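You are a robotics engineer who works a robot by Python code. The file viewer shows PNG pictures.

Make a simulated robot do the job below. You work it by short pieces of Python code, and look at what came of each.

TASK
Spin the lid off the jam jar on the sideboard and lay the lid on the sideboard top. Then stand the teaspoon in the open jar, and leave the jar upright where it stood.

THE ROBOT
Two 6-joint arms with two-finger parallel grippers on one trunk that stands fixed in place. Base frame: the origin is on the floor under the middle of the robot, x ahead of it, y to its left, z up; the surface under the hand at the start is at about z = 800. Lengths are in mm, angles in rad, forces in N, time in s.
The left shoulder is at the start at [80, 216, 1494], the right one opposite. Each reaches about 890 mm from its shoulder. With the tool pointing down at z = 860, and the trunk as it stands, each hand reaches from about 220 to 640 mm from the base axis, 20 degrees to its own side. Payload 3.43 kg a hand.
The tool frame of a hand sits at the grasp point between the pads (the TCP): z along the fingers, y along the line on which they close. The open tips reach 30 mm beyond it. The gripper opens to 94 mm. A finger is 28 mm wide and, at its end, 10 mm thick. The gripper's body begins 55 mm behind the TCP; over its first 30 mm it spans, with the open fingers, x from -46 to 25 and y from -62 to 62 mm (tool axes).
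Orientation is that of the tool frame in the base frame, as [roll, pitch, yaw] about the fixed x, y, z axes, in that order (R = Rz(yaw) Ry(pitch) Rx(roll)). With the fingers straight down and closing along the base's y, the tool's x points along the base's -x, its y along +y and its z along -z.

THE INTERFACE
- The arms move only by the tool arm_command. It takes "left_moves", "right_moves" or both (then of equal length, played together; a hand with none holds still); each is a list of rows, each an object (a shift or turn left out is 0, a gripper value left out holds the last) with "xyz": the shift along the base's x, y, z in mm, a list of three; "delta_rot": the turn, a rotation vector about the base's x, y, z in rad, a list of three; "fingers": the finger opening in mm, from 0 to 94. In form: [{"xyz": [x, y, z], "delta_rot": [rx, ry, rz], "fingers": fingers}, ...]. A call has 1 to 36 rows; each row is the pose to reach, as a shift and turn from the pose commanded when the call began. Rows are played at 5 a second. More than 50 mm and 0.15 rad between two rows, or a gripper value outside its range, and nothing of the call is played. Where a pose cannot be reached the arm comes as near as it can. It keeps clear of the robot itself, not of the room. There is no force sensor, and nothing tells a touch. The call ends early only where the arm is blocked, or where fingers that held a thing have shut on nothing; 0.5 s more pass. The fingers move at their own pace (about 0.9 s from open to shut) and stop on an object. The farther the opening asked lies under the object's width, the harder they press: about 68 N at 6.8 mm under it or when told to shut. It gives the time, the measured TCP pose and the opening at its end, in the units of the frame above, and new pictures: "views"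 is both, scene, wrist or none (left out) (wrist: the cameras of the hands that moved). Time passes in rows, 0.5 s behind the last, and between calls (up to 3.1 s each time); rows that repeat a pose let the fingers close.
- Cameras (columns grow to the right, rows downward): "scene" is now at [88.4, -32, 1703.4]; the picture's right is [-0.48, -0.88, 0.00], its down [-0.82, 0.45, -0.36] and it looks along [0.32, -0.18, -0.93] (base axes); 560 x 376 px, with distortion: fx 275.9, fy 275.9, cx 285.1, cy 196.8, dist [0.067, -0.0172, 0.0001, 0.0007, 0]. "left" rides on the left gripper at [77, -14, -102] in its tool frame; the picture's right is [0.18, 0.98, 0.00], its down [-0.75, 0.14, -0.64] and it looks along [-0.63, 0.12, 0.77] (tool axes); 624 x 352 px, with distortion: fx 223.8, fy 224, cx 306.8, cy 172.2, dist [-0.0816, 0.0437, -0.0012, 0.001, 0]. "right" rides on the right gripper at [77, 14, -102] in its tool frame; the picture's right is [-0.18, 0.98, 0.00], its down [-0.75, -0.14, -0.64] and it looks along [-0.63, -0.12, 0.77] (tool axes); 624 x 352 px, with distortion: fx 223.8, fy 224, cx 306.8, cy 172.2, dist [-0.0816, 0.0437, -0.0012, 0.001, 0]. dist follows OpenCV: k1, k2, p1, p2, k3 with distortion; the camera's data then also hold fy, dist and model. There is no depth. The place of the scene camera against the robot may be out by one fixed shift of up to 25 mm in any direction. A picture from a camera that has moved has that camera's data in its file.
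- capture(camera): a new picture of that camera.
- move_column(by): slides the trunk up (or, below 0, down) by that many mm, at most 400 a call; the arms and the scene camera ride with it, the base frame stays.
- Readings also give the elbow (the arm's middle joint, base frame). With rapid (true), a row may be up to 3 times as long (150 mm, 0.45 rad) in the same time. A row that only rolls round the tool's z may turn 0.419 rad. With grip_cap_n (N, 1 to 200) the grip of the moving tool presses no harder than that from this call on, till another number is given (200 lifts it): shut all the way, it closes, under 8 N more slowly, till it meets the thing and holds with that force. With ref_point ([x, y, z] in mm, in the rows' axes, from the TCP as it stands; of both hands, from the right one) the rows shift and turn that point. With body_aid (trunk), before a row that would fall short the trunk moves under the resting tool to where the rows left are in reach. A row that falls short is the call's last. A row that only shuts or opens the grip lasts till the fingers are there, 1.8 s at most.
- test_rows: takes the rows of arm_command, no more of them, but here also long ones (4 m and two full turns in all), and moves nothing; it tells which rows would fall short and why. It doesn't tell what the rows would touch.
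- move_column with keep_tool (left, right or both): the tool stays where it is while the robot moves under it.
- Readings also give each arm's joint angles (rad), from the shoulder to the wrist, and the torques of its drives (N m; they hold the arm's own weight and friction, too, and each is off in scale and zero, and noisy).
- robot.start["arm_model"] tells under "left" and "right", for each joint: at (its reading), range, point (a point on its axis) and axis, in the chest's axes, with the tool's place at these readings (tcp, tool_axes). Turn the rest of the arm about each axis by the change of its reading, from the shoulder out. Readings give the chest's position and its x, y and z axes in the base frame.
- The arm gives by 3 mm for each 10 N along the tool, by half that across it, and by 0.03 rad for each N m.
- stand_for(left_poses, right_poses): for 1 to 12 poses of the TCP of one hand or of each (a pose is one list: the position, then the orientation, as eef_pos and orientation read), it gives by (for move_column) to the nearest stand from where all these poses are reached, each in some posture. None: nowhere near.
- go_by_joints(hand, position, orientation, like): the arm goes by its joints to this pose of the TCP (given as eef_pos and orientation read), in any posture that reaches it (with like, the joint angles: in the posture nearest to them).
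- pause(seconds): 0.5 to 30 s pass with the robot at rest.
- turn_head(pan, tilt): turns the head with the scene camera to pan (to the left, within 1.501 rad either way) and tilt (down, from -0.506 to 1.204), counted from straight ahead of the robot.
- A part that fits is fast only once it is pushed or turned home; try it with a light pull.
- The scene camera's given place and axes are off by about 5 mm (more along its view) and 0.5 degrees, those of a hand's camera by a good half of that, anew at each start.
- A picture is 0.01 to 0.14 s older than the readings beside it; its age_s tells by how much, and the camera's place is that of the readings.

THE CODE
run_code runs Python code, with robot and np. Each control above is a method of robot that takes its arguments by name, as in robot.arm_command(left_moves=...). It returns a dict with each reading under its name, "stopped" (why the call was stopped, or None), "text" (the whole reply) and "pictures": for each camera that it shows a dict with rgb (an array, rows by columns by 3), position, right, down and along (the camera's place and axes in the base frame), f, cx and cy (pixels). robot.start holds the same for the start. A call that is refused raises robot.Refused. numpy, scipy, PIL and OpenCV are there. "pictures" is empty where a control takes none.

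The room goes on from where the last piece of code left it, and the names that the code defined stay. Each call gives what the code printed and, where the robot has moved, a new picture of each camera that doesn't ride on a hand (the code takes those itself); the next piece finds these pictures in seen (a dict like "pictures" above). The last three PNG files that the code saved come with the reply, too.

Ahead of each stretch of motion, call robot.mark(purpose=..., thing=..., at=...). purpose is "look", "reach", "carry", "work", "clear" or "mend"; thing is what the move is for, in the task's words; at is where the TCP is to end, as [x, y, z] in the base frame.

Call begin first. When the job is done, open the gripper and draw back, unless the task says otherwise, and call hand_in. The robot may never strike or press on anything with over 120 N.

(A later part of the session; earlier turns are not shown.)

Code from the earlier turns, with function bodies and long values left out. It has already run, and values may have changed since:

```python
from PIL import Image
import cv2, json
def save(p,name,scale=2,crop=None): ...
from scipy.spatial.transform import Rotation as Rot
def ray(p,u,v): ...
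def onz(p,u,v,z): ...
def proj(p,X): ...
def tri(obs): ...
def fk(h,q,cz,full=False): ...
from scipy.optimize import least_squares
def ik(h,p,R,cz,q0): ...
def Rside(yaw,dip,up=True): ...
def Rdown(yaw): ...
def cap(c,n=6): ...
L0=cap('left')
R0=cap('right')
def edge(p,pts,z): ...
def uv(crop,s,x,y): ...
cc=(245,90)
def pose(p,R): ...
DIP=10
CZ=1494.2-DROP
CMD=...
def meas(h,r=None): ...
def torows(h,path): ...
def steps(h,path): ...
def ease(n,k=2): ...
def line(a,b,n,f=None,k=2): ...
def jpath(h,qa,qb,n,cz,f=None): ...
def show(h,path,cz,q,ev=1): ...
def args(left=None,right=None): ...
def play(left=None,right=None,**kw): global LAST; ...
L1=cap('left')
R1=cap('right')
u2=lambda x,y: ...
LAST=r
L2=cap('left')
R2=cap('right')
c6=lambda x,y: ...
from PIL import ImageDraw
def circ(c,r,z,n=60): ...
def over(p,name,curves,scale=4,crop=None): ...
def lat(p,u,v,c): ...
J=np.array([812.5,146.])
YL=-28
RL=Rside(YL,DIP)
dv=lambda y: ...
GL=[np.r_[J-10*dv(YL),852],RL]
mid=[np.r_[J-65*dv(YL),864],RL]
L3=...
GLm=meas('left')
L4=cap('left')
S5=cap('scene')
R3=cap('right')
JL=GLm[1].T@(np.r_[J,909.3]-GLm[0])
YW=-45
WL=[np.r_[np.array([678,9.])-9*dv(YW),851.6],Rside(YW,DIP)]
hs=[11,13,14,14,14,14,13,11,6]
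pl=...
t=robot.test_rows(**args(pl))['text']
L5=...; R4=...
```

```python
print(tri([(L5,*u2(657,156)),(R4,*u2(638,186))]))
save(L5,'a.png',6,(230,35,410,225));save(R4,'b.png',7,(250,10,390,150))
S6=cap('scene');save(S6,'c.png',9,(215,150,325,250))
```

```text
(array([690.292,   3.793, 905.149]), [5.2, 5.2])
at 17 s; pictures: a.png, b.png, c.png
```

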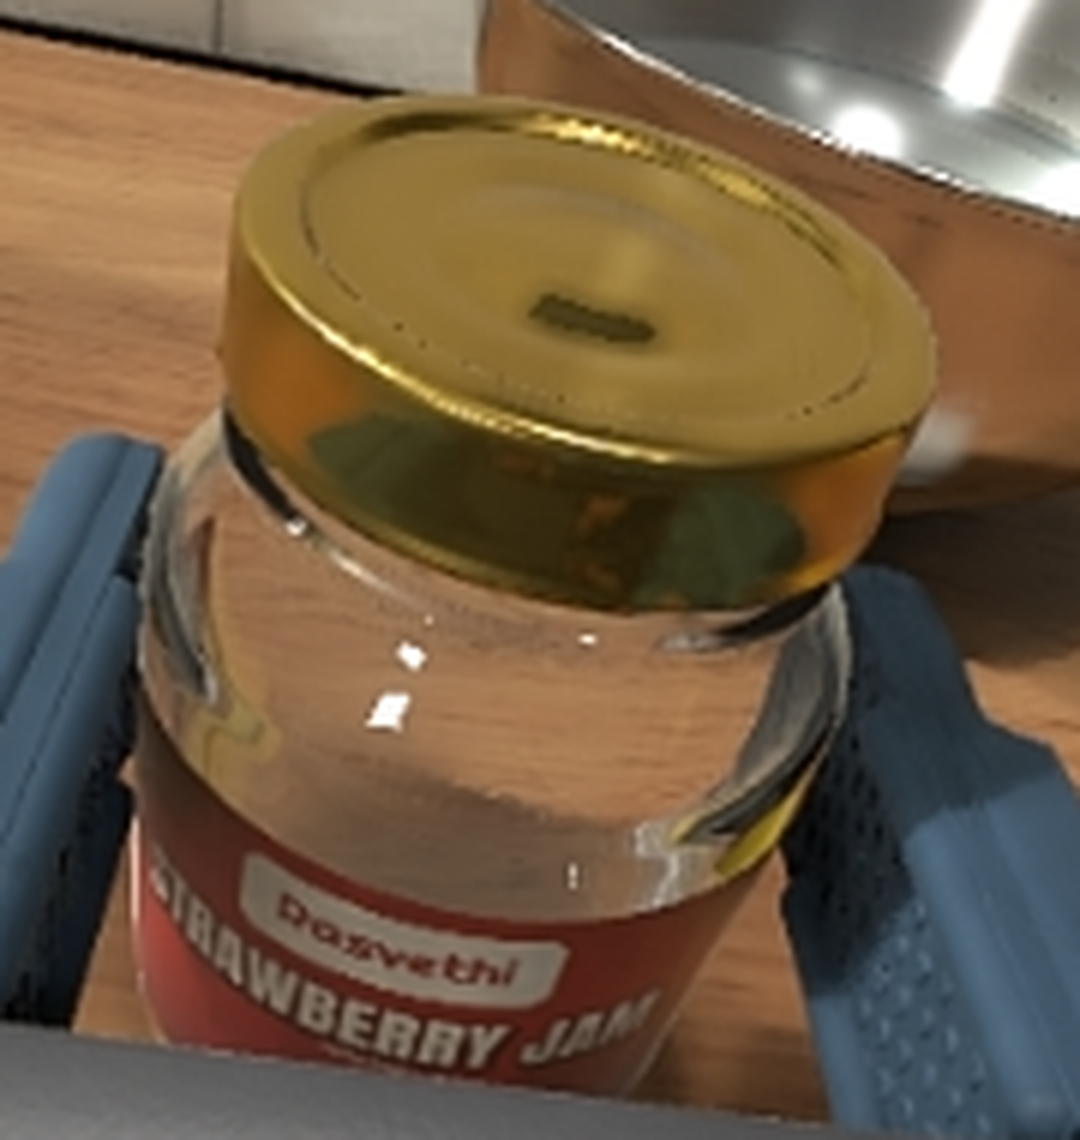

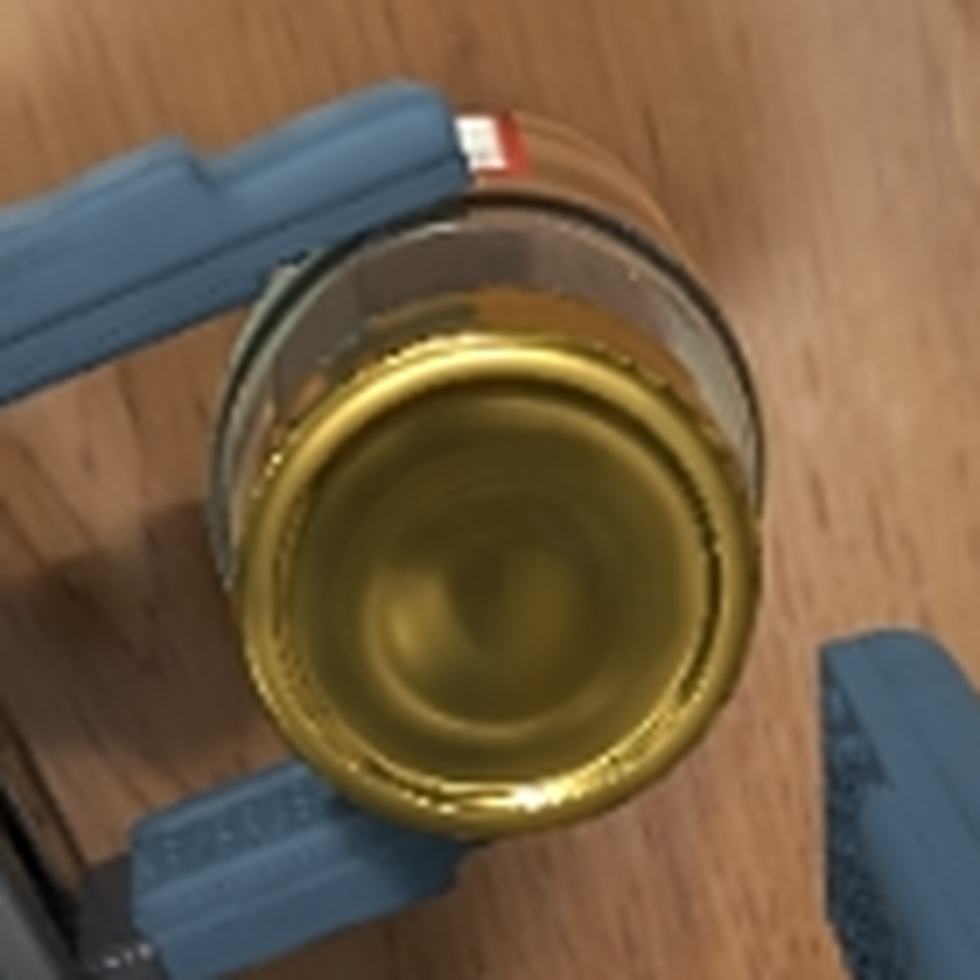

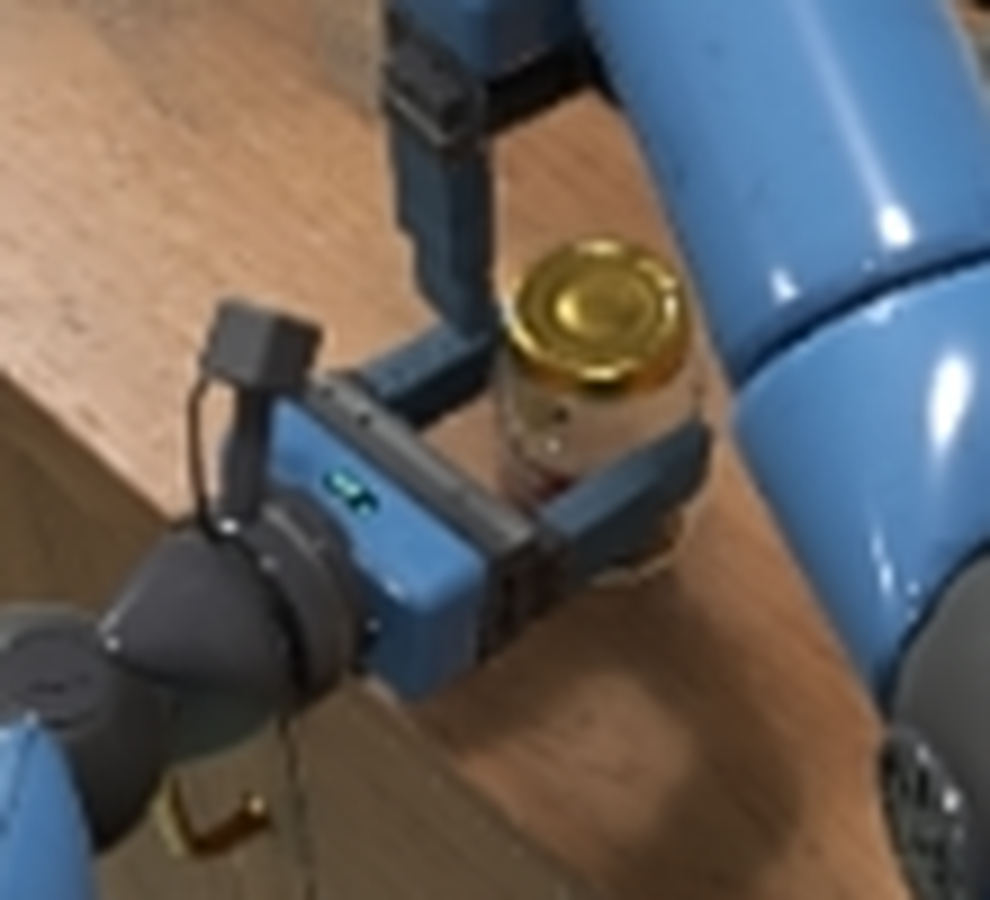

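```python
def fitlid(p,top,bot,x0,r=29,h=12.5,tilt=True):
    def f(x):
        n=np.array([x[3],x[4],1]) if tilt else np.array([0,0,1.]);n=n/np.linalg.norm(n);res=[]
        for pts,dz in((top,0),(bot,h)):
            c=x[:3]-n*dz
            for u,v in pts:
                o,d=ray(p,u,v);X=o+d*((c-o)@n)/(d@n);res.append(np.linalg.norm(X-c)-r)
        return res
    s=least_squares(f,np.r_[x0,0,0]);return s.x,np.abs(s.fun).max()
a6=lambda q:uv((230,35),6,*q);b7=lambda q:uv((250,10),7,*q)
top=[a6(q) for q in[(236,200),(290,125),(440,95),(620,118),(780,185),(890,270),(936,360),(900,430),(720,475),(550,452),(400,392),(280,300)]]
bot=[a6(q) for q in[(235,420),(320,510),(450,578),(620,612),(750,605),(840,572)]]
x,e=fitlid(L5,top,bot,[685,5,909]);print(x,e);p,R=meas('left');print('in tool',R.T@(x[:3]-p))
topR=[b7(q) for q in[(240,600),(280,455),(370,368),(490,335),(640,378),(735,470),(760,590),(715,735),(620,808),(490,838),(350,792),(268,705)]]
botR=[b7(q) for q in[(490,287),(600,310),(400,300)]]
print(fitlid(R4,topR,botR,[685,5,909]),fitlid(R4,topR,botR,[685,5,909],tilt=False))
print('spoon end from L5',onz(L5,*u2(1122,420),803),'tip',onz(L5,*u2(948,250),811))
print(LAST['text'])
# left finger tip corners as the right camera should see them
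pts=np.array([p+R@np.array([x_,y_,30]) for x_ in(-12,12) for y_ in(-45,-35,35,45)])
over(R4,'a.png',[pts,np.array([p+R@np.array([25,y_,-55]) for y_ in np.linspace(-50,50,21)])],5,(170,0,390,180))
```

```text
[683.091   4.9   909.917  -0.029   0.003] 0.7052074796968064
in tool [46.701  2.598  8.511]
(array([693.674,   6.091, 911.254,  -0.136,   0.038]), np.float64(1.332846288565026)) (array([693.563,   5.311, 908.312,   0.   ,   0.   ]), np.float64(1.7931828880704828))
spoon end from L5 [ 500.402 -222.304  803.   ] tip [ 623.615 -287.59   811.   ]
t: 16.7
left_eef_pos: [674.0, 17.9, 865.1]
left_orientation: [-3.105, -1.416, -0.816]
left_grip_width: 70.0
left_joint angles: [-0.124, 0.281, 0.0, 1.323, 1.281, -0.681, 1.813]
left_joint torques: [-3.33, -1.77, -1.47, -2.78, -2.38, -2.34, -0.38]
left_elbow: [213.8, 197.8, 921.1]
right_eef_pos: [676.1, 9.2, 976.4]
right_orientation: [3.141, 0.0, 0.655]
right_grip_width: 79.9
right_joint angles: [-0.358, 1.023, 0.0, 0.909, 0.0, -1.934, 2.847]
right_joint torques: [0.37, 23.77, -0.13, 7.4, -0.17, -0.03, 0.09]
right_elbow: [388.4, -100.2, 1102.0]
left joints allow a turn about the tool's z of: [4.712, -1.222]
trunk travel left (down, up): [-590.0, 250.0]
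chest position: [-1.2, 1.5, 1259.0]
chest axes: [[1.0, 0.0003, 0.0017], [-0.0003, 1.0, -0.0006], [-0.0017, 0.0006, 1.0]]
head pan, tilt: [-0.002, 0.85]
at 17 s; pictures: a.png
```

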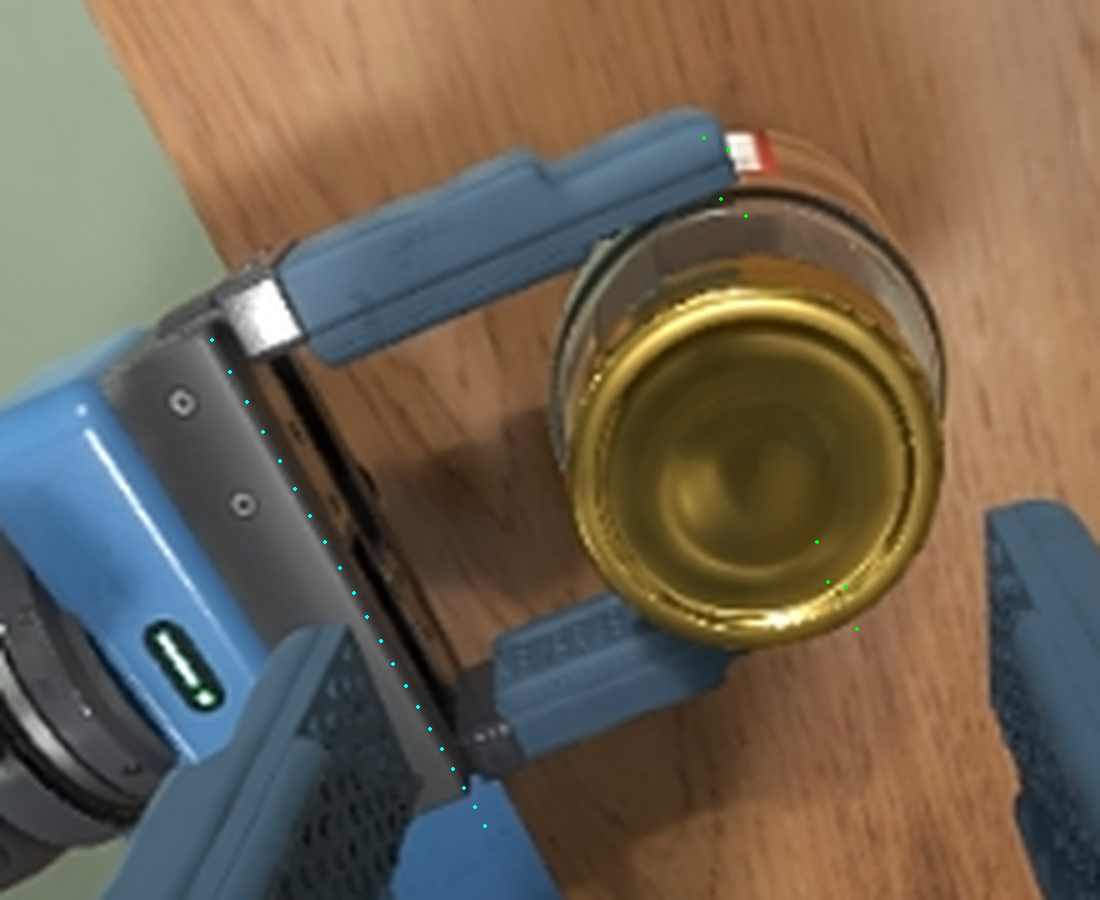

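```python
WL2=[WL[0]+[1,1.5,12],WL[1]]
robot.mark(purpose='mend',thing='jam jar',at=WL2[0].tolist())
play(line(WL,WL2,2,f=0,k=0))
L6=cap('left');R5=cap('right')
print(L6['position'],R5['position'])
p,R=meas('left');LT=p+R@np.array([46.7,2.6,8.5]);print(LT)
cv=[circ(LT,29,LT[2]),circ(LT,29,LT[2]-12.5)]
over(L6,'a.png',cv,2);over(R5,'b.png',cv,2)
pts=np.array([p+R@np.array([x_,y_,30]) for x_ in(-12,12) for y_ in(-45,-35,35,45)])
over(R5,'c.png',[pts,np.array([p+R@np.array([25,y_,-55]) for y_ in np.linspace(-50,50,21)])],5,(170,0,390,180))
```

```text
t 17.4 stopped None chest [-0.6, -1.2, 1259.0]
left [672.7  17.1 865.5] err [0.064 0.236 1.9  ] [-0.007 -0.004  0.001] grip 70.0 q [-0.122, 0.276, 0.0, 1.346, 1.244, -0.695, 1.859] tq [-0.02, 12.16, -1.27, 6.83, -0.08, -0.27, -0.36]
right [677.1   8.8 974.3] err [-0.853 -1.114 -0.7  ] [0.001 0.001 0.003] grip 79.9 q [-0.36, 1.025, 0.0, 0.909, 0.0, -1.934, 2.847] tq [0.07, 24.61, -0.2, 7.11, -0.15, -0.03, 0.11]
[621.5  89.  958.8] [ 748.1   44.2 1076.8]
[682.349   3.928 910.146]
at 17 s; pictures: scene, a.png, b.png, c.png
```

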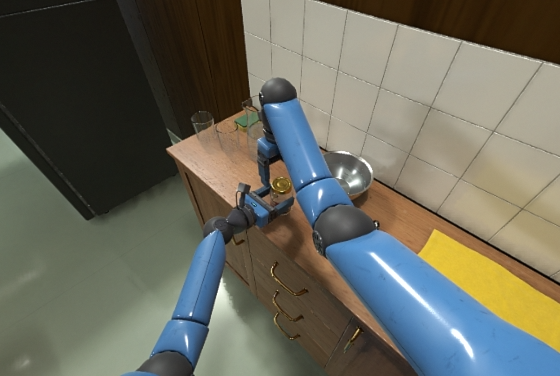

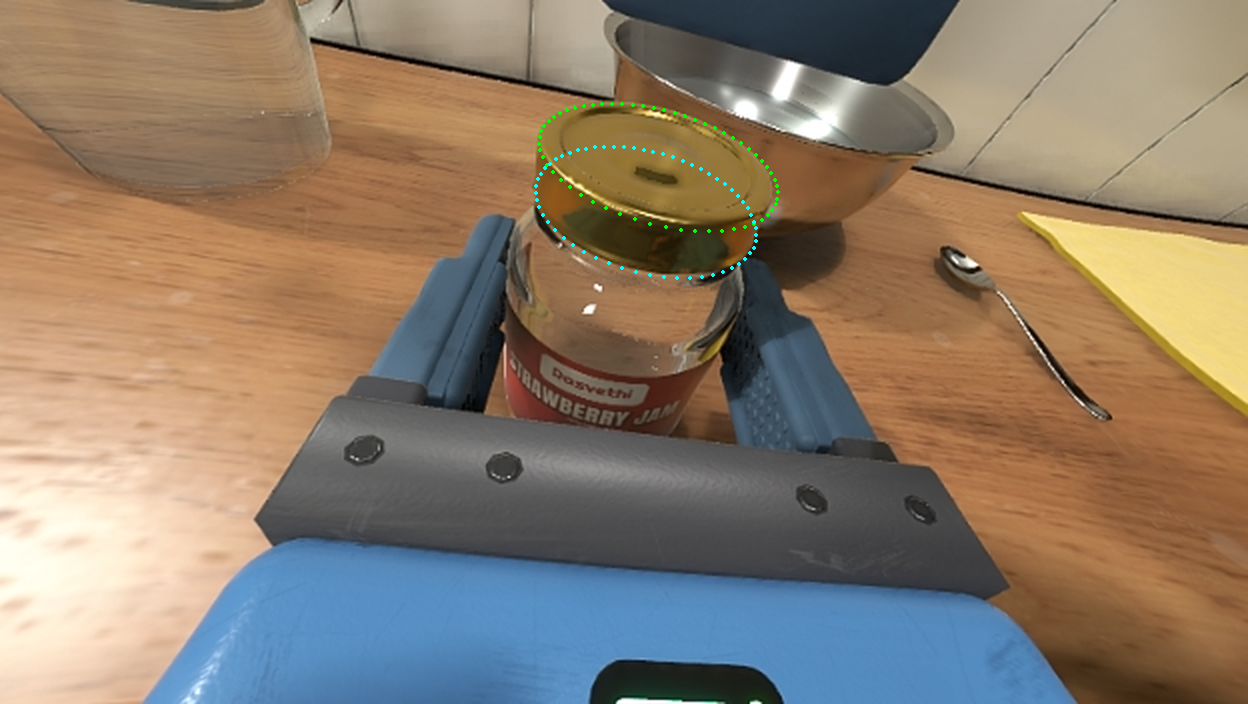

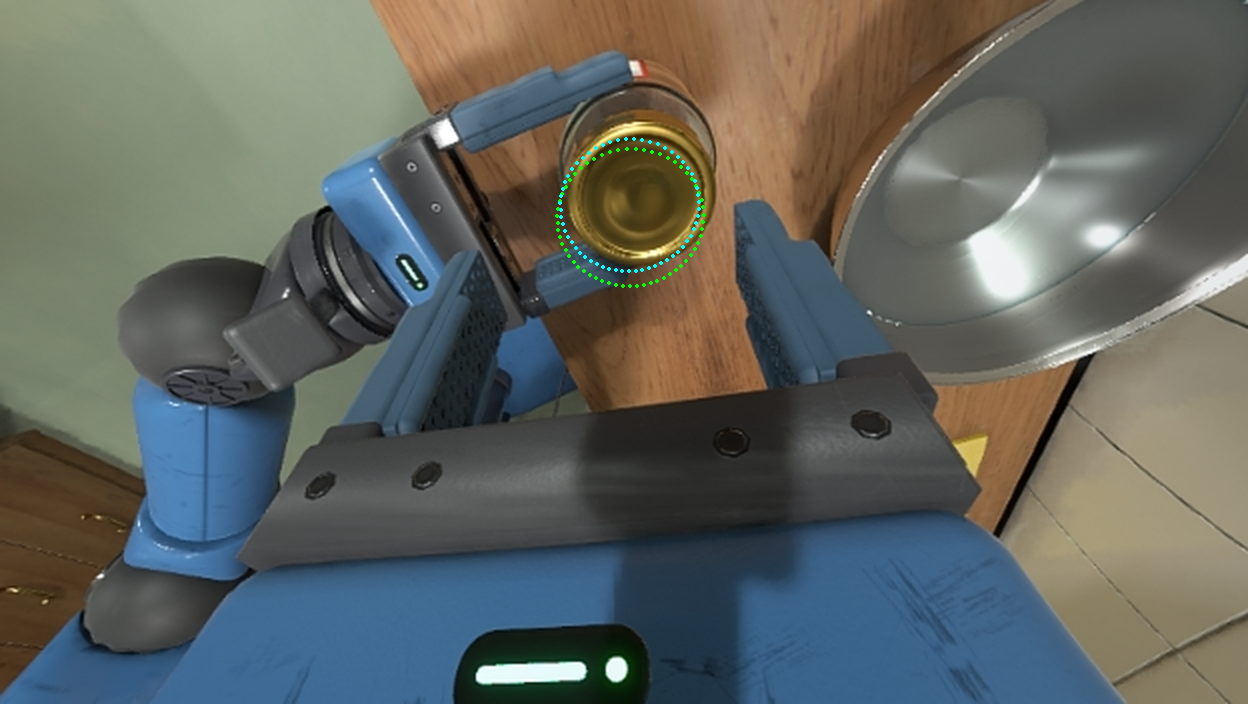

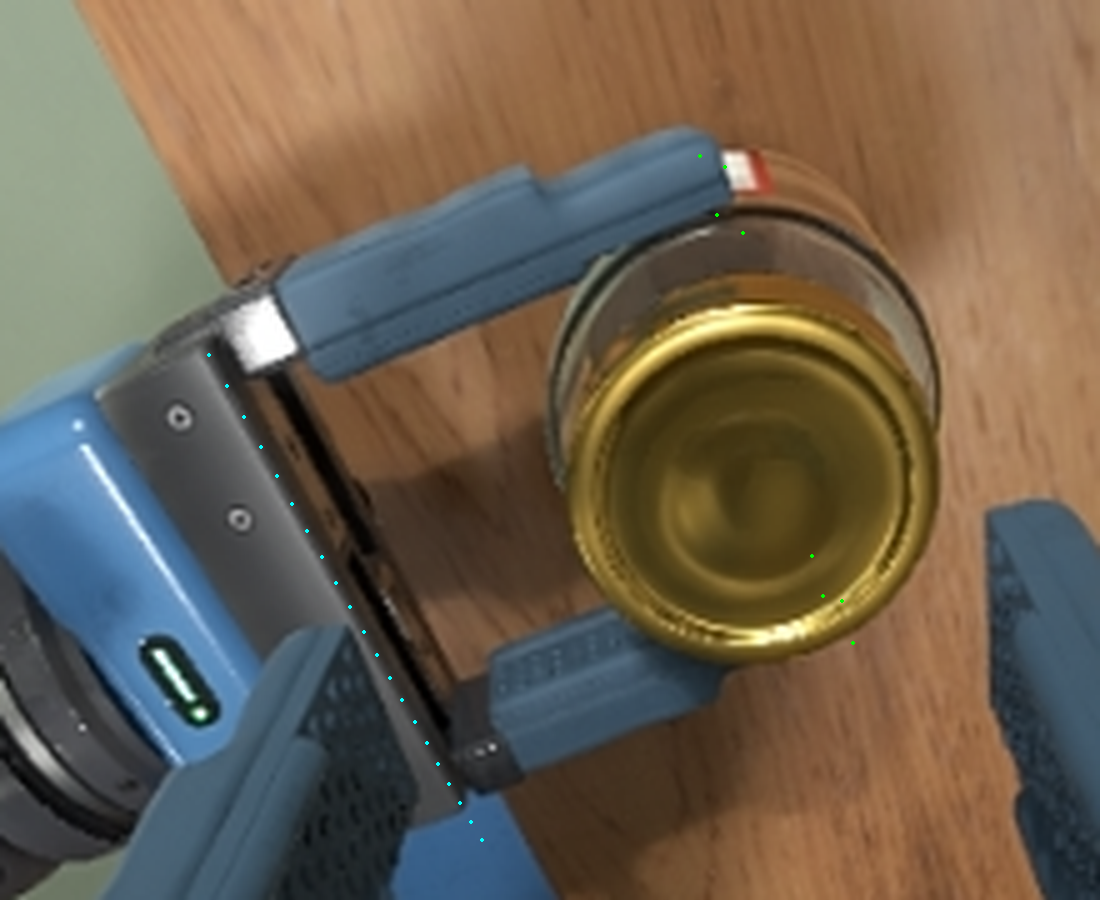

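```python
def patches(lst,name,h=10,s=12,cols=5):
    rows=(len(lst)+cols-1)//cols;w=(2*h+1)*s
    out=Image.new('RGB',(cols*w,rows*w))
    for i,(p,u,v) in enumerate(lst):
        M=np.array([[1/s,0,u-(w/2-.5)/s],[0,1/s,v-(w/2-.5)/s]])
        a=cv2.warpAffine(p['rgb'],M,(w,w),flags=cv2.INTER_CUBIC|cv2.WARP_INVERSE_MAP).astype(float)
        a=np.clip(a*max(1,110/a.mean()),0,255).astype(np.uint8)
        im=Image.fromarray(a);d=ImageDraw.Draw(im);c=w/2
        d.line([c-8,c,c+8,c],fill='red');d.line([c,c-8,c,c+8],fill='red');d.text((4,4),str(i),fill='red');d.rectangle([0,0,w-1,w-1],outline='white')
        out.paste(im,((i%cols)*w,(i//cols)*w))
    out.save(name)
scrL=[u2(364,450),u2(504,467),u2(812,499),u2(921,510)]
scrR=[u2(320,486),u2(427,475),u2(731,442),u2(871,425)]
lst=[(L1,*q) for q in scrL]+[(R2,*q) for q in scrR]+[(R5,*uv((170,0),5,179,417)),(R5,*uv((170,0),5,239,520))]
lst+=[(L2,*u2(476,211)),(L2,*u2(475,289)),(L2,*u2(773,265)),(L2,*u2(744,328)),(R0,*u2(460,254)),(R0,*u2(489,318)),(R0,*u2(757,200)),(R0,*u2(757,277))]
lst+=[(L6,*u2(1019,213)),(R5,*u2(988,435))]
patches(lst,'a.png')
lst2=[(L1,*u2(1095,490)),(R1,*u2(882,301)),(R2,*u2(988,434)),(L6,*u2(1110,419)),(L1,*u2(1063,659)),(R0,*uv(cc,10,515,95)),(R1,*u2(706,285)),(L6,*u2(942,248)),(L1,*u2(997,504)),(R0,*uv(cc,10,288,833)),
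 (L1,*u2(254,379)),(L2,*u2(60,139)),(R0,*uv((470,170),7,943,457)),(R1,*u2(821,95)),(R2,*u2(962,178))]
patches(lst2,'b.png')
```

```text
at 17 s; pictures: a.png, b.png
```

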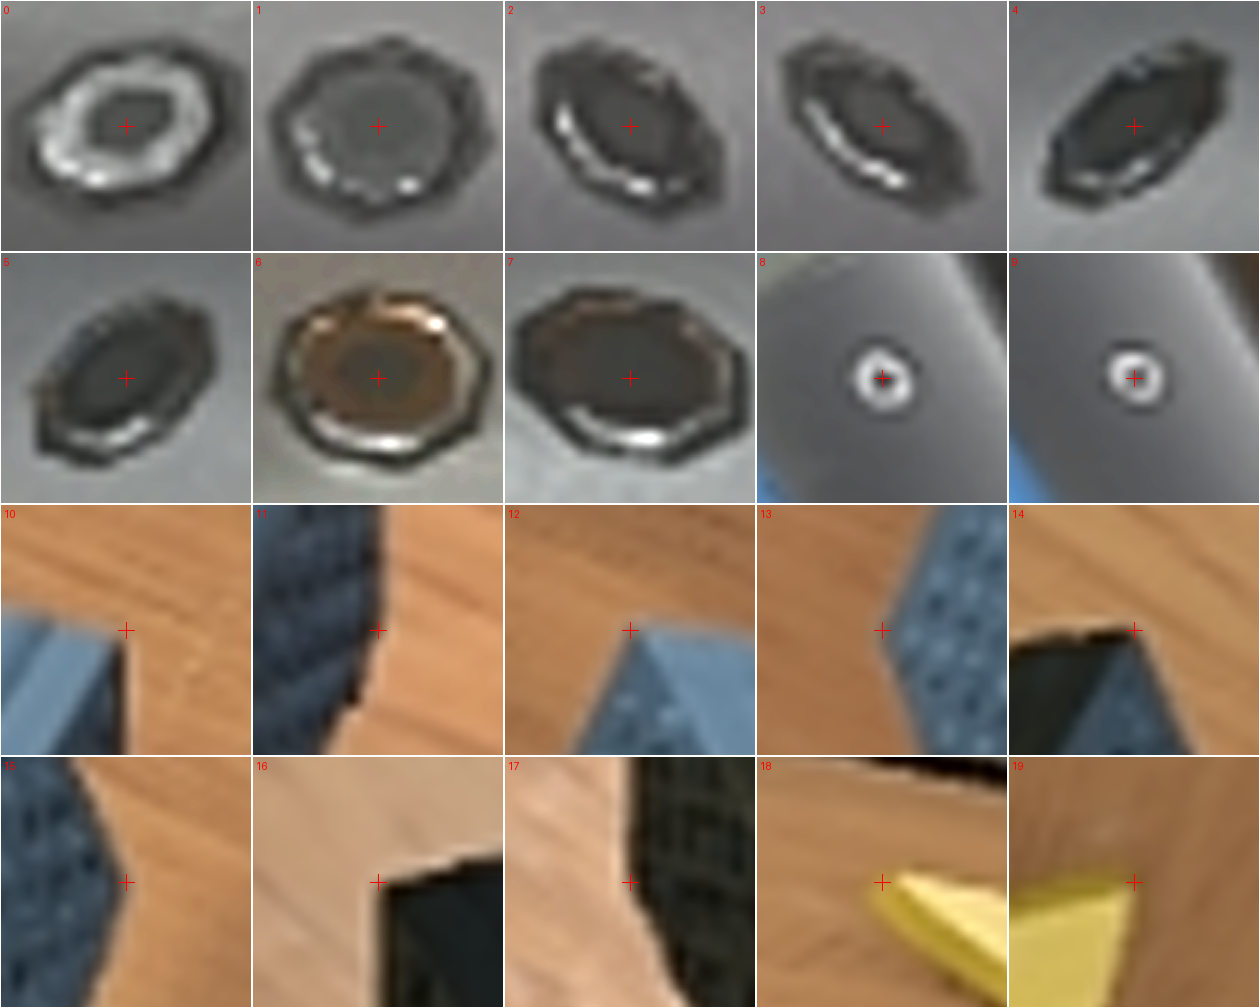

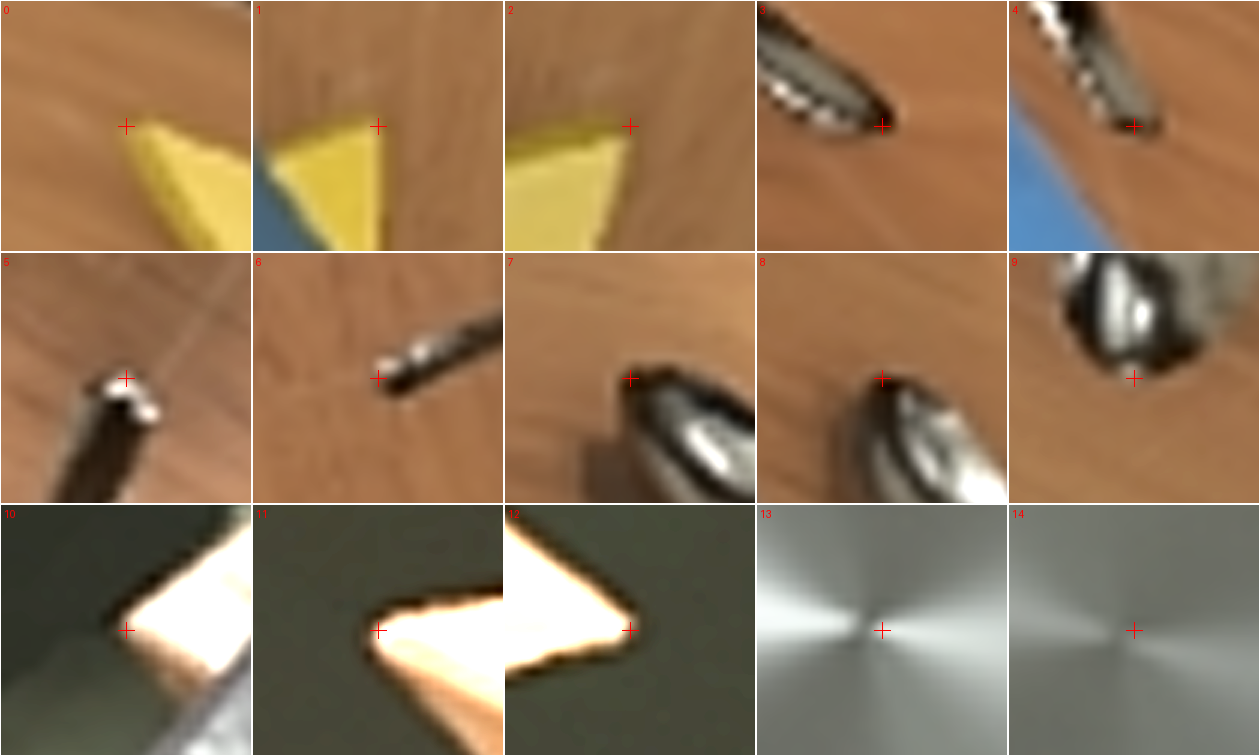

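```python
def axes(p):
    A=np.stack([p['right'],p['down'],p['along']],1);U,_,V=np.linalg.svd(A);return U@V
def corr(p,d):
    A=axes(p);q=dict(p);q['position']=p['position']+A@d[:3];A=A@Rot.from_rotvec(d[3:6]).as_matrix()
    q['right'],q['down'],q['along']=A.T;return q
def intool(p,T):
    q=dict(p);q['position']=T[1].T@(p['position']-T[0]);q['right'],q['down'],q['along']=(T[1].T@axes(p)).T;return q
TL6=meas('left');TR5=meas('right')
cLt=intool(L6,TL6);cRt=intool(R5,TR5);print(cLt['position'],cRt['position'])
def o_(t,dx=0,dy=0):return (t[0],t[1]+dx/12,t[2]+dy/12)
side=lambda p:0 if any(p is q for q in(L0,L1,L2,L3,L4,L5,L6)) else 1
WP={'cloth':[o_(lst[18],12,-10),o_(lst[19],-2,12),o_(lst2[0],10,-8),o_(lst2[1],2,3),o_(lst2[2],-3,10)],
    'end':[o_(lst2[3],0,5),o_(lst2[4],8,5),o_(lst2[5],2,3),o_(lst2[6],2,2)],
    'tip':[o_(lst2[7]),o_(lst2[8]),o_(lst2[9],-3,-2)],
    'corner':[o_(lst2[10]),o_(lst2[11],-8,0),o_(lst2[12],8,0)]}
names=list(WP)
topR5=[uv((170,0),5,*q) for q in[(569,495),(597,393),(660,328),(750,305),(855,336),(922,410),(939,490),(907,585),(840,642),(750,661),(650,630),(590,565)]]
topL3=[u2(*q) for q in[(529,88),(560,59),(620,53),(700,69),(770,107),(802,150),(780,177),(720,184),(640,170),(570,137)]]
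def rr(p,pts,c,r):
    return [np.linalg.norm((onz(p,u,v,c[2])-c))-r for u,v in pts]
def ba(x,det=False):
    d=[x[0:6],x[6:12]];xs,y1,y2,zs,w,zt,yt=x[12:19];rl=x[19];LW=x[20:23];LJ=np.r_[x[23:25],x[22]];X=x[25:].reshape(-1,3)
    res={}
    res['prior']=np.r_[x[0:3]/2.7,x[3:6]/0.005,x[6:9]/2.7,x[9:12]/0.005,(xs-25)/2,(zt-30)/1.0,(yt-47)/0.7]
    sc=np.array([[xs,-y1,zs],[xs,-y2,zs],[xs,y2,zs],[xs,y1,zs]]);tp=np.array([[w,-yt,zt],[-w,-yt,zt],[w,yt,zt],[-w,yt,zt]])
    a=corr(cLt,d[0]);b=corr(cRt,d[1])
    res['scL']=(proj(a,sc)-scrL).ravel()/.5;res['scR']=(proj(b,sc)-scrR).ravel()/.5
    res['tL']=(proj(a,tp)-[t[1:] for t in lst[10:14]]).ravel()/.8;res['tR']=(proj(b,tp)-[t[1:] for t in lst[14:18]]).ravel()/.8
    res['x']=(proj(corr(R5,d[1]),TL6[0]+sc[:2]@TL6[1].T)-[t[1:] for t in lst[8:10]]).ravel()/1.0
    for n,Xi in zip(names,X):res[n]=np.concatenate([proj(corr(p,d[side(p)]),Xi)[0]-[u,v] for p,u,v in WP[n]])/1.0
    res['lidL']=np.array(rr(corr(L6,d[0]),top,LW,rl))/1.;res['lidR']=np.array(rr(corr(R5,d[1]),topR5,LW,rl))/1.
    res['lidJ']=np.r_[np.array(rr(corr(L3,d[0]),topL3,LJ,rl))/1.5,proj(corr(L1,d[0]),LJ)[0]-uv((260,160),10,373,372),proj(corr(L2,d[0]),LJ)[0]-c6(600,252),proj(corr(R0,d[1]),LJ)[0]-uv((470,170),7,390,567)]
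    res['ctr']=np.array([(TL6[1].T@(LW-TL6[0]))[1]/1.0])
    return res if det else np.concatenate(list(res.values()))
x0=np.r_[np.zeros(12),25,40,20,-65,12,30,47,29,685,5,909,812,146,np.concatenate([tri(WP[n])[0] for n in names])]
s=least_squares(ba,x0,x_scale='jac',loss='soft_l1');x=s.x
print('dL',x[:3],x[3:6]*1000,'dR',x[6:9],x[9:12]*1000,'geo',x[12:20],'lidW',x[20:23],'J',x[23:25]);print(names,x[25:].reshape(-1,3))
for k,v in ba(x,True).items():print(k,v.round(1))
DL,DR=x[:6].copy(),x[6:12].copy();LW=x[20:23].copy()
```

```text
[  77.587  -14.527 -101.317] [  77.871   15.013 -102.524]
dL [-2.214 -0.844  4.18 ] [ 1.041 -0.118 -1.674] dR [0.904 1.314 4.583] [-7.677 -1.43  -0.239] geo [ 25.124  38.896  21.293 -64.275  13.6    29.884  47.659  28.901] lidW [688.182   1.565 906.514] J [816.396 146.566]
['cloth', 'end', 'tip', 'corner'] [[ 602.658 -443.351  806.86 ]
 [ 507.605 -214.519  802.985]
 [ 628.989 -283.1    809.111]
 [ 970.766  435.787  801.233]]
prior [-0.8 -0.3  1.5  0.2 -0.  -0.3  0.3  0.5  1.7 -1.5 -0.3 -0.   0.1 -0.1
  0.9]
scL [-0.3 -0.5  0.3  0.2 -0.   0.6 -0.1 -0.2]
scR [ 0.1 -0.1 -0.1  0.4  0.2  0.2 -0.3 -0.5]
tL [-0.4  0.7  0.4 -1.   0.3 -0.4 -0.4  0.7]
tR [ 0.2 -0.5  0.5  0.3  0.3  0.4 -0.2 -0.2]
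x [-0.3  0.1 -0.1 -0.1]
cloth [ 0.2  0.1  0.  -0.3  0.2 -0.4 -0.  -0.  -0.1 -0.1]
end [ 0.2  0.5 -0.4 -0.6  0.   0.1  0.4  1.1]
tip [ 0.2  0.1 -0.1 -0.6  0.1 -0.3]
corner [ 1.3  0.1 -0.6  0.1 -0.5  0.2]
lidL [ 0.   0.5  0.6  0.9 -0.1 -0.3  0.1  0.2  0.6  0.9  0.5 -0.1]
lidR [-0.3 -0.3  0.1 -0.4 -1.1 -0.8 -0.2  0.4  0.4 -0.3 -0.9 -0.8]
lidJ [-0.2 -0.6  0.1  0.8 -0.4 -0.1  0.   0.2  0.5  0.   0.9 -0.2 -0.1  1.
  0.7  0.9]
ctr [0.1]
at 17 s; pictures: none, as the robot has not moved
```

```python
def capc(c,n=6):
    return corr(cap(c,n),{'left':DL,'right':DR}[c])
J=x[23:25].copy()
WL3=[np.r_[LW[:2]-9*dv(YW),851.0],WL[1]]
GR=[np.r_[LW[:2]+[0.2,1.2],925],CMD['right'][1]]
pl=[(WL2[0]+[0,0,1],WL2[1],82)]*3+line([WL2[0]+[0,0,1],WL2[1]],WL3,4,f=82,k=1)
a=CMD['right'][0]
pr=[(np.r_[a[:2]+(GR[0][:2]-a[:2])*min(1,2.2*s),a[2]+(925-a[2])*s],GR[1],80) for s in ease(7)]
t=robot.test_rows(**args(pl,pr))['text'];print(t)
if t.startswith('every'):
    robot.mark(purpose='mend',thing='jam jar',at=WL3[0].tolist())
    play([(WL2[0],WL2[1],82)])
    play(line(WL2,WL3,3,f=82,k=1))
    L7=capc('left');R6=capc('right')
    cv=[circ(LW,29,LW[2]),circ(LW,29,LW[2]-12.5)]
    over(L7,'a.png',cv,2);over(R6,'b.png',cv,2)
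```

```text
every row is in reach
t 18.5 stopped None chest [-0.6, -0.9, 1259.3]
left [672.2  17.8 864.2] err [-0.436  0.936  0.6  ] [-0.002  0.002  0.002] grip 81.9 q [-0.122, 0.276, 0.0, 1.344, 1.237, -0.696, 1.864] tq [1.01, 14.86, -0.94, 8.8, 0.37, 0.41, -0.29]
right [677.1   9.  974.5] err [-0.853 -0.914 -0.5  ] [0.001 0.001 0.003] grip 79.9 q [-0.358, 1.025, 0.0, 0.909, 0.0, -1.934, 2.847] tq [0.29, 23.8, -0.37, 7.26, -0.15, 0.04, 0.11]
t 19.4 stopped None chest [-0.3, -1.0, 1259.3]
left [682.7   8.2 851. ] err [0.882 0.271 0.   ] [-0.001  0.003  0.   ] grip 81.9 q [-0.14, 0.311, 0.0, 1.255, 1.293, -0.665, 1.791] tq [0.39, 14.93, -1.26, 8.75, 0.35, 0.44, -0.26]
right [677.3   8.9 974.2] err [-0.653 -1.014 -0.8  ] [0.001 0.002 0.003] grip 79.9 q [-0.358, 1.023, 0.0, 0.909, 0.0, -1.934, 2.847] tq [0.29, 24.28, -0.24, 7.0, -0.13, 0.03, 0.11]
at 19 s; pictures: scene, a.png, b.png
```

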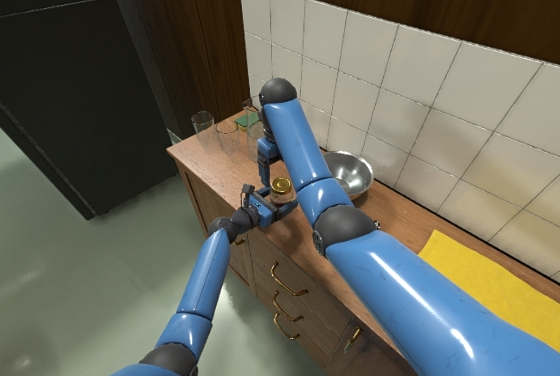

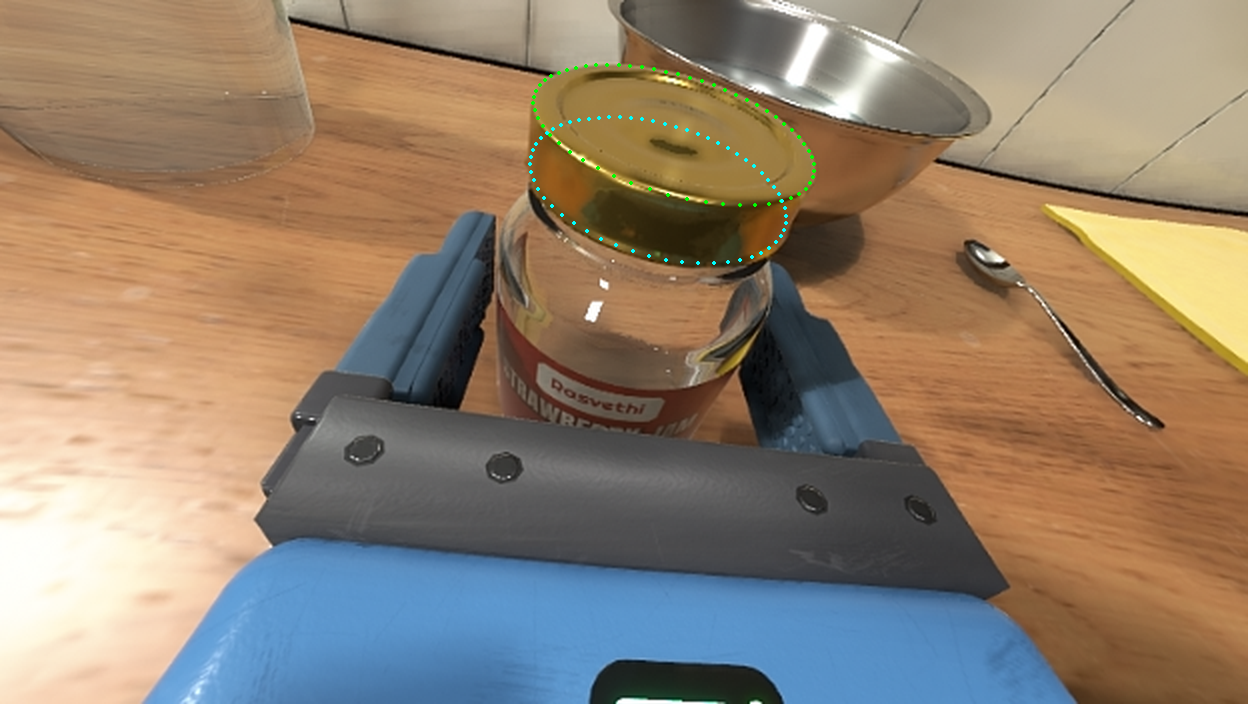

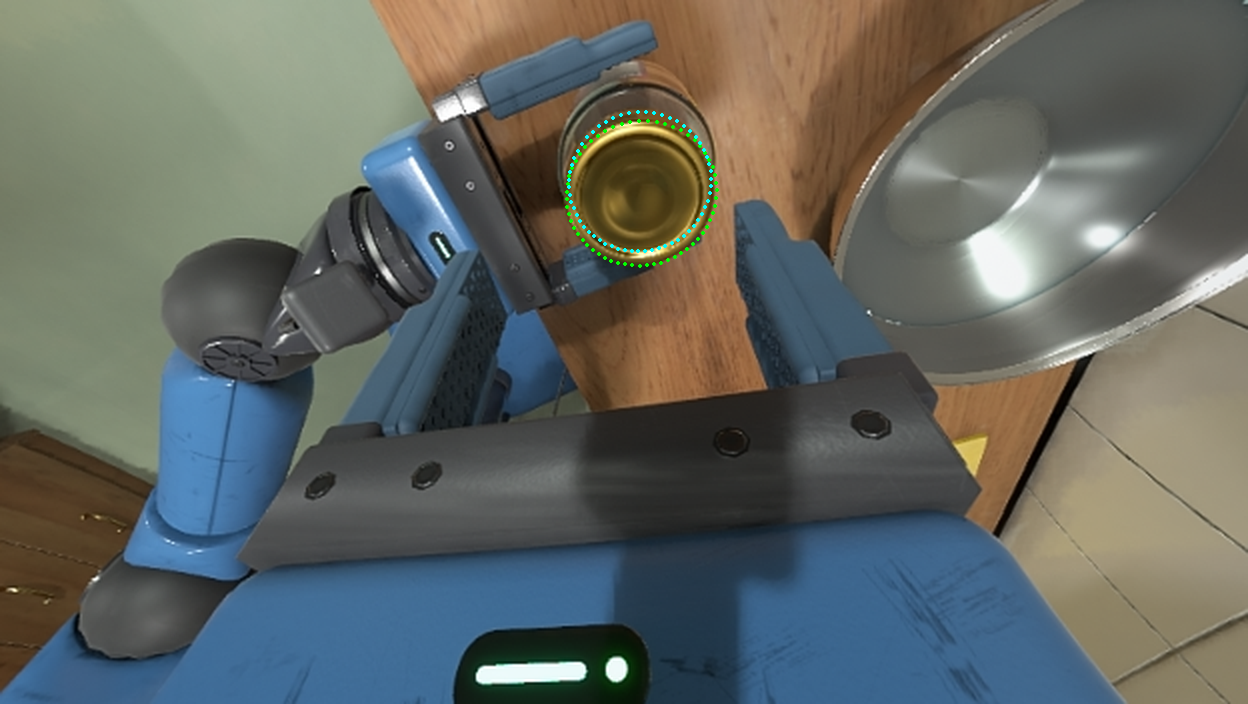

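```python
GR=[np.array([688.8,3.0,925]),CMD['right'][1]]
a=CMD['right'][0]
pr=[(np.r_[a[:2]+(GR[0][:2]-a[:2])*min(1,2.2*s),a[2]+(925-a[2])*s],GR[1],80) for s in ease(6)]
pl=[(WL3[0],WL3[1],0)]*6
robot.mark(purpose='reach',thing='lid',at=GR[0].tolist())
play(pl,pr)
L8=capc('left');R7=capc('right')
p,R=meas('right')
cv=[circ(p,29,LW[2]),circ(p,29,LW[2]-12.5)]
over(L8,'a.png',cv,2);over(R7,'b.png',cv,4,(150,30,450,250))
```

```text
t 21.1 stopped None chest [-0.7, -1.0, 1259.3]
left [682.5   8.2 851.1] err [0.682 0.271 0.1  ] [-0.003 -0.001 -0.003] grip 73.1 q [-0.14, 0.312, 0.0, 1.253, 1.295, -0.665, 1.787] tq [0.82, 15.02, -1.14, 7.69, 0.19, 0.34, -0.34]
right [689.3   2.3 925.8] err [ 0.5 -0.7  0.8] [0.001 0.001 0.003] grip 79.9 q [-0.342, 1.021, 0.0, 0.757, 0.0, -1.778, 2.829] tq [0.21, 24.2, -0.22, 7.46, -0.18, -0.04, 0.11]
at 21 s; pictures: scene, a.png, b.png
```

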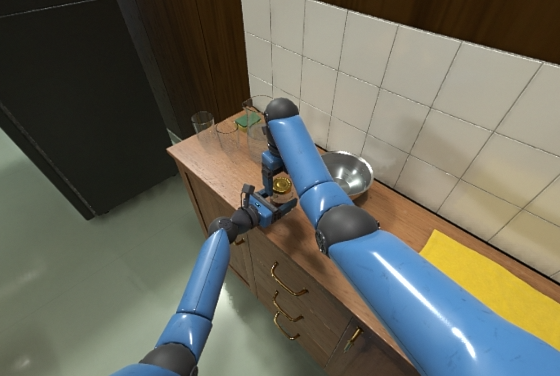

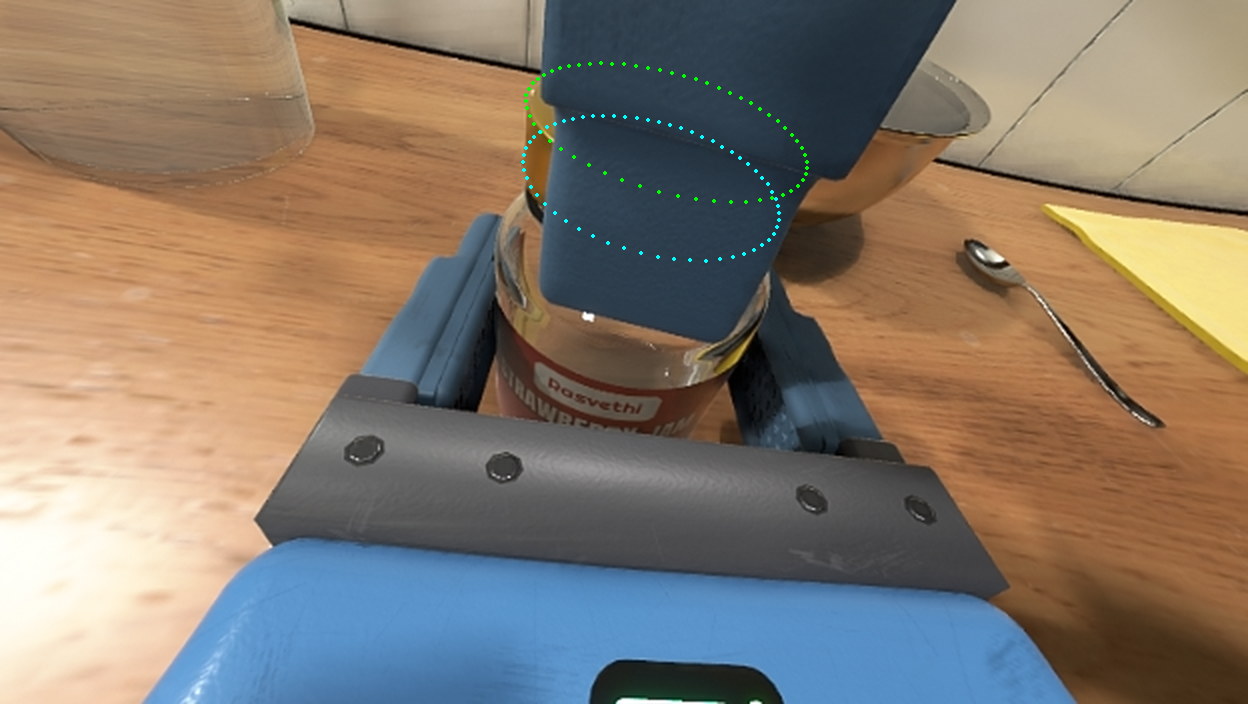

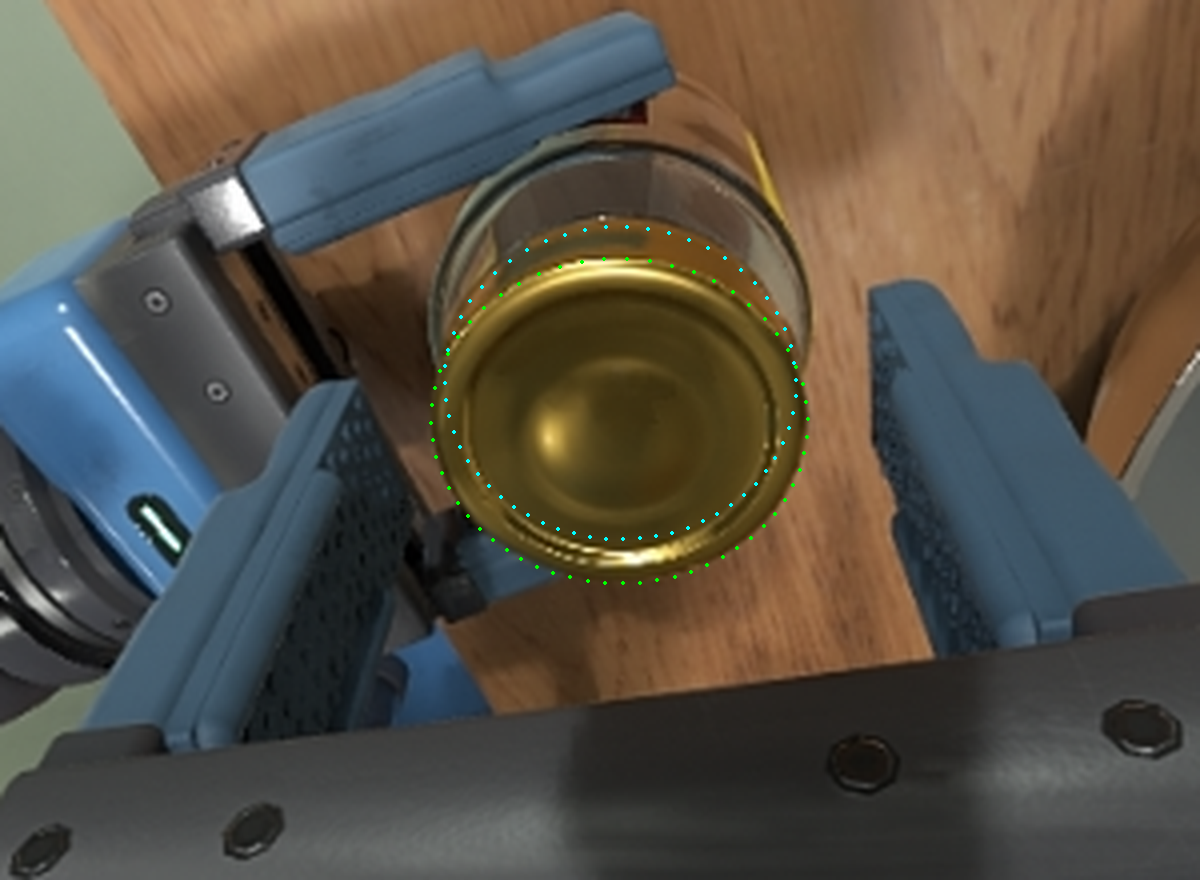

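```python
play([(WL3[0],WL3[1],0)],[(GR[0],GR[1],0)])
print(LAST['text'])
L9=capc('left');R8=capc('right')
p,R=meas('right')
cv=[circ(p,29,LW[2]),circ(p,29,LW[2]-12.5)]
over(L9,'a.png',cv,2);over(R8,'b.png',cv,4,(150,30,450,250))
```

```text
t 22.6 stopped None chest [-0.6, -1.0, 1259.3]
left [682.7   8.2 851.2] err [0.882 0.271 0.2  ] [-0.001  0.003 -0.002] grip 73.1 q [-0.14, 0.312, 0.0, 1.253, 1.293, -0.665, 1.791] tq [1.04, 14.67, -0.98, 7.49, 0.23, 0.33, -0.4]
right [689.4   2.5 925.4] err [ 0.6 -0.5  0.4] [0.001 0.002 0.003] grip 59.4 q [-0.342, 1.023, 0.0, 0.752, 0.002, -1.778, 2.829] tq [0.5, 25.89, -0.38, 8.08, -0.24, 0.13, 0.12]
t: 22.6
left_eef_pos: [682.7, 8.2, 851.2]
left_orientation: [3.128, -1.395, -0.774]
left_grip_width: 73.1
left_joint angles: [-0.14, 0.312, 0.0, 1.253, 1.293, -0.665, 1.791]
left_joint torques: [1.04, 14.67, -0.98, 7.49, 0.23, 0.33, -0.4]
left_elbow: [224.2, 194.5, 927.2]
right_eef_pos: [689.4, 2.5, 925.4]
right_orientation: [-3.14, 0.001, 0.655]
right_grip_width: 59.4
right_joint angles: [-0.342, 1.023, 0.0, 0.752, 0.002, -1.778, 2.829]
right_joint torques: [0.5, 25.89, -0.38, 8.08, -0.24, 0.13, 0.12]
right_elbow: [390.9, -104.5, 1107.8]
left joints allow a turn about the tool's z of: [4.712, -1.222]
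right joints allow a turn about the tool's z of: [0.175, -5.76]
trunk travel left (down, up): [-590.0, 250.0]
chest position: [-0.6, -1.0, 1259.3]
chest axes: [[1.0, 0.0, -0.0002], [0.0, 1.0, 0.0], [0.0002, 0.0, 1.0]]
head pan, tilt: [-0.002, 0.85]
at 23 s; pictures: scene, a.png, b.png
```

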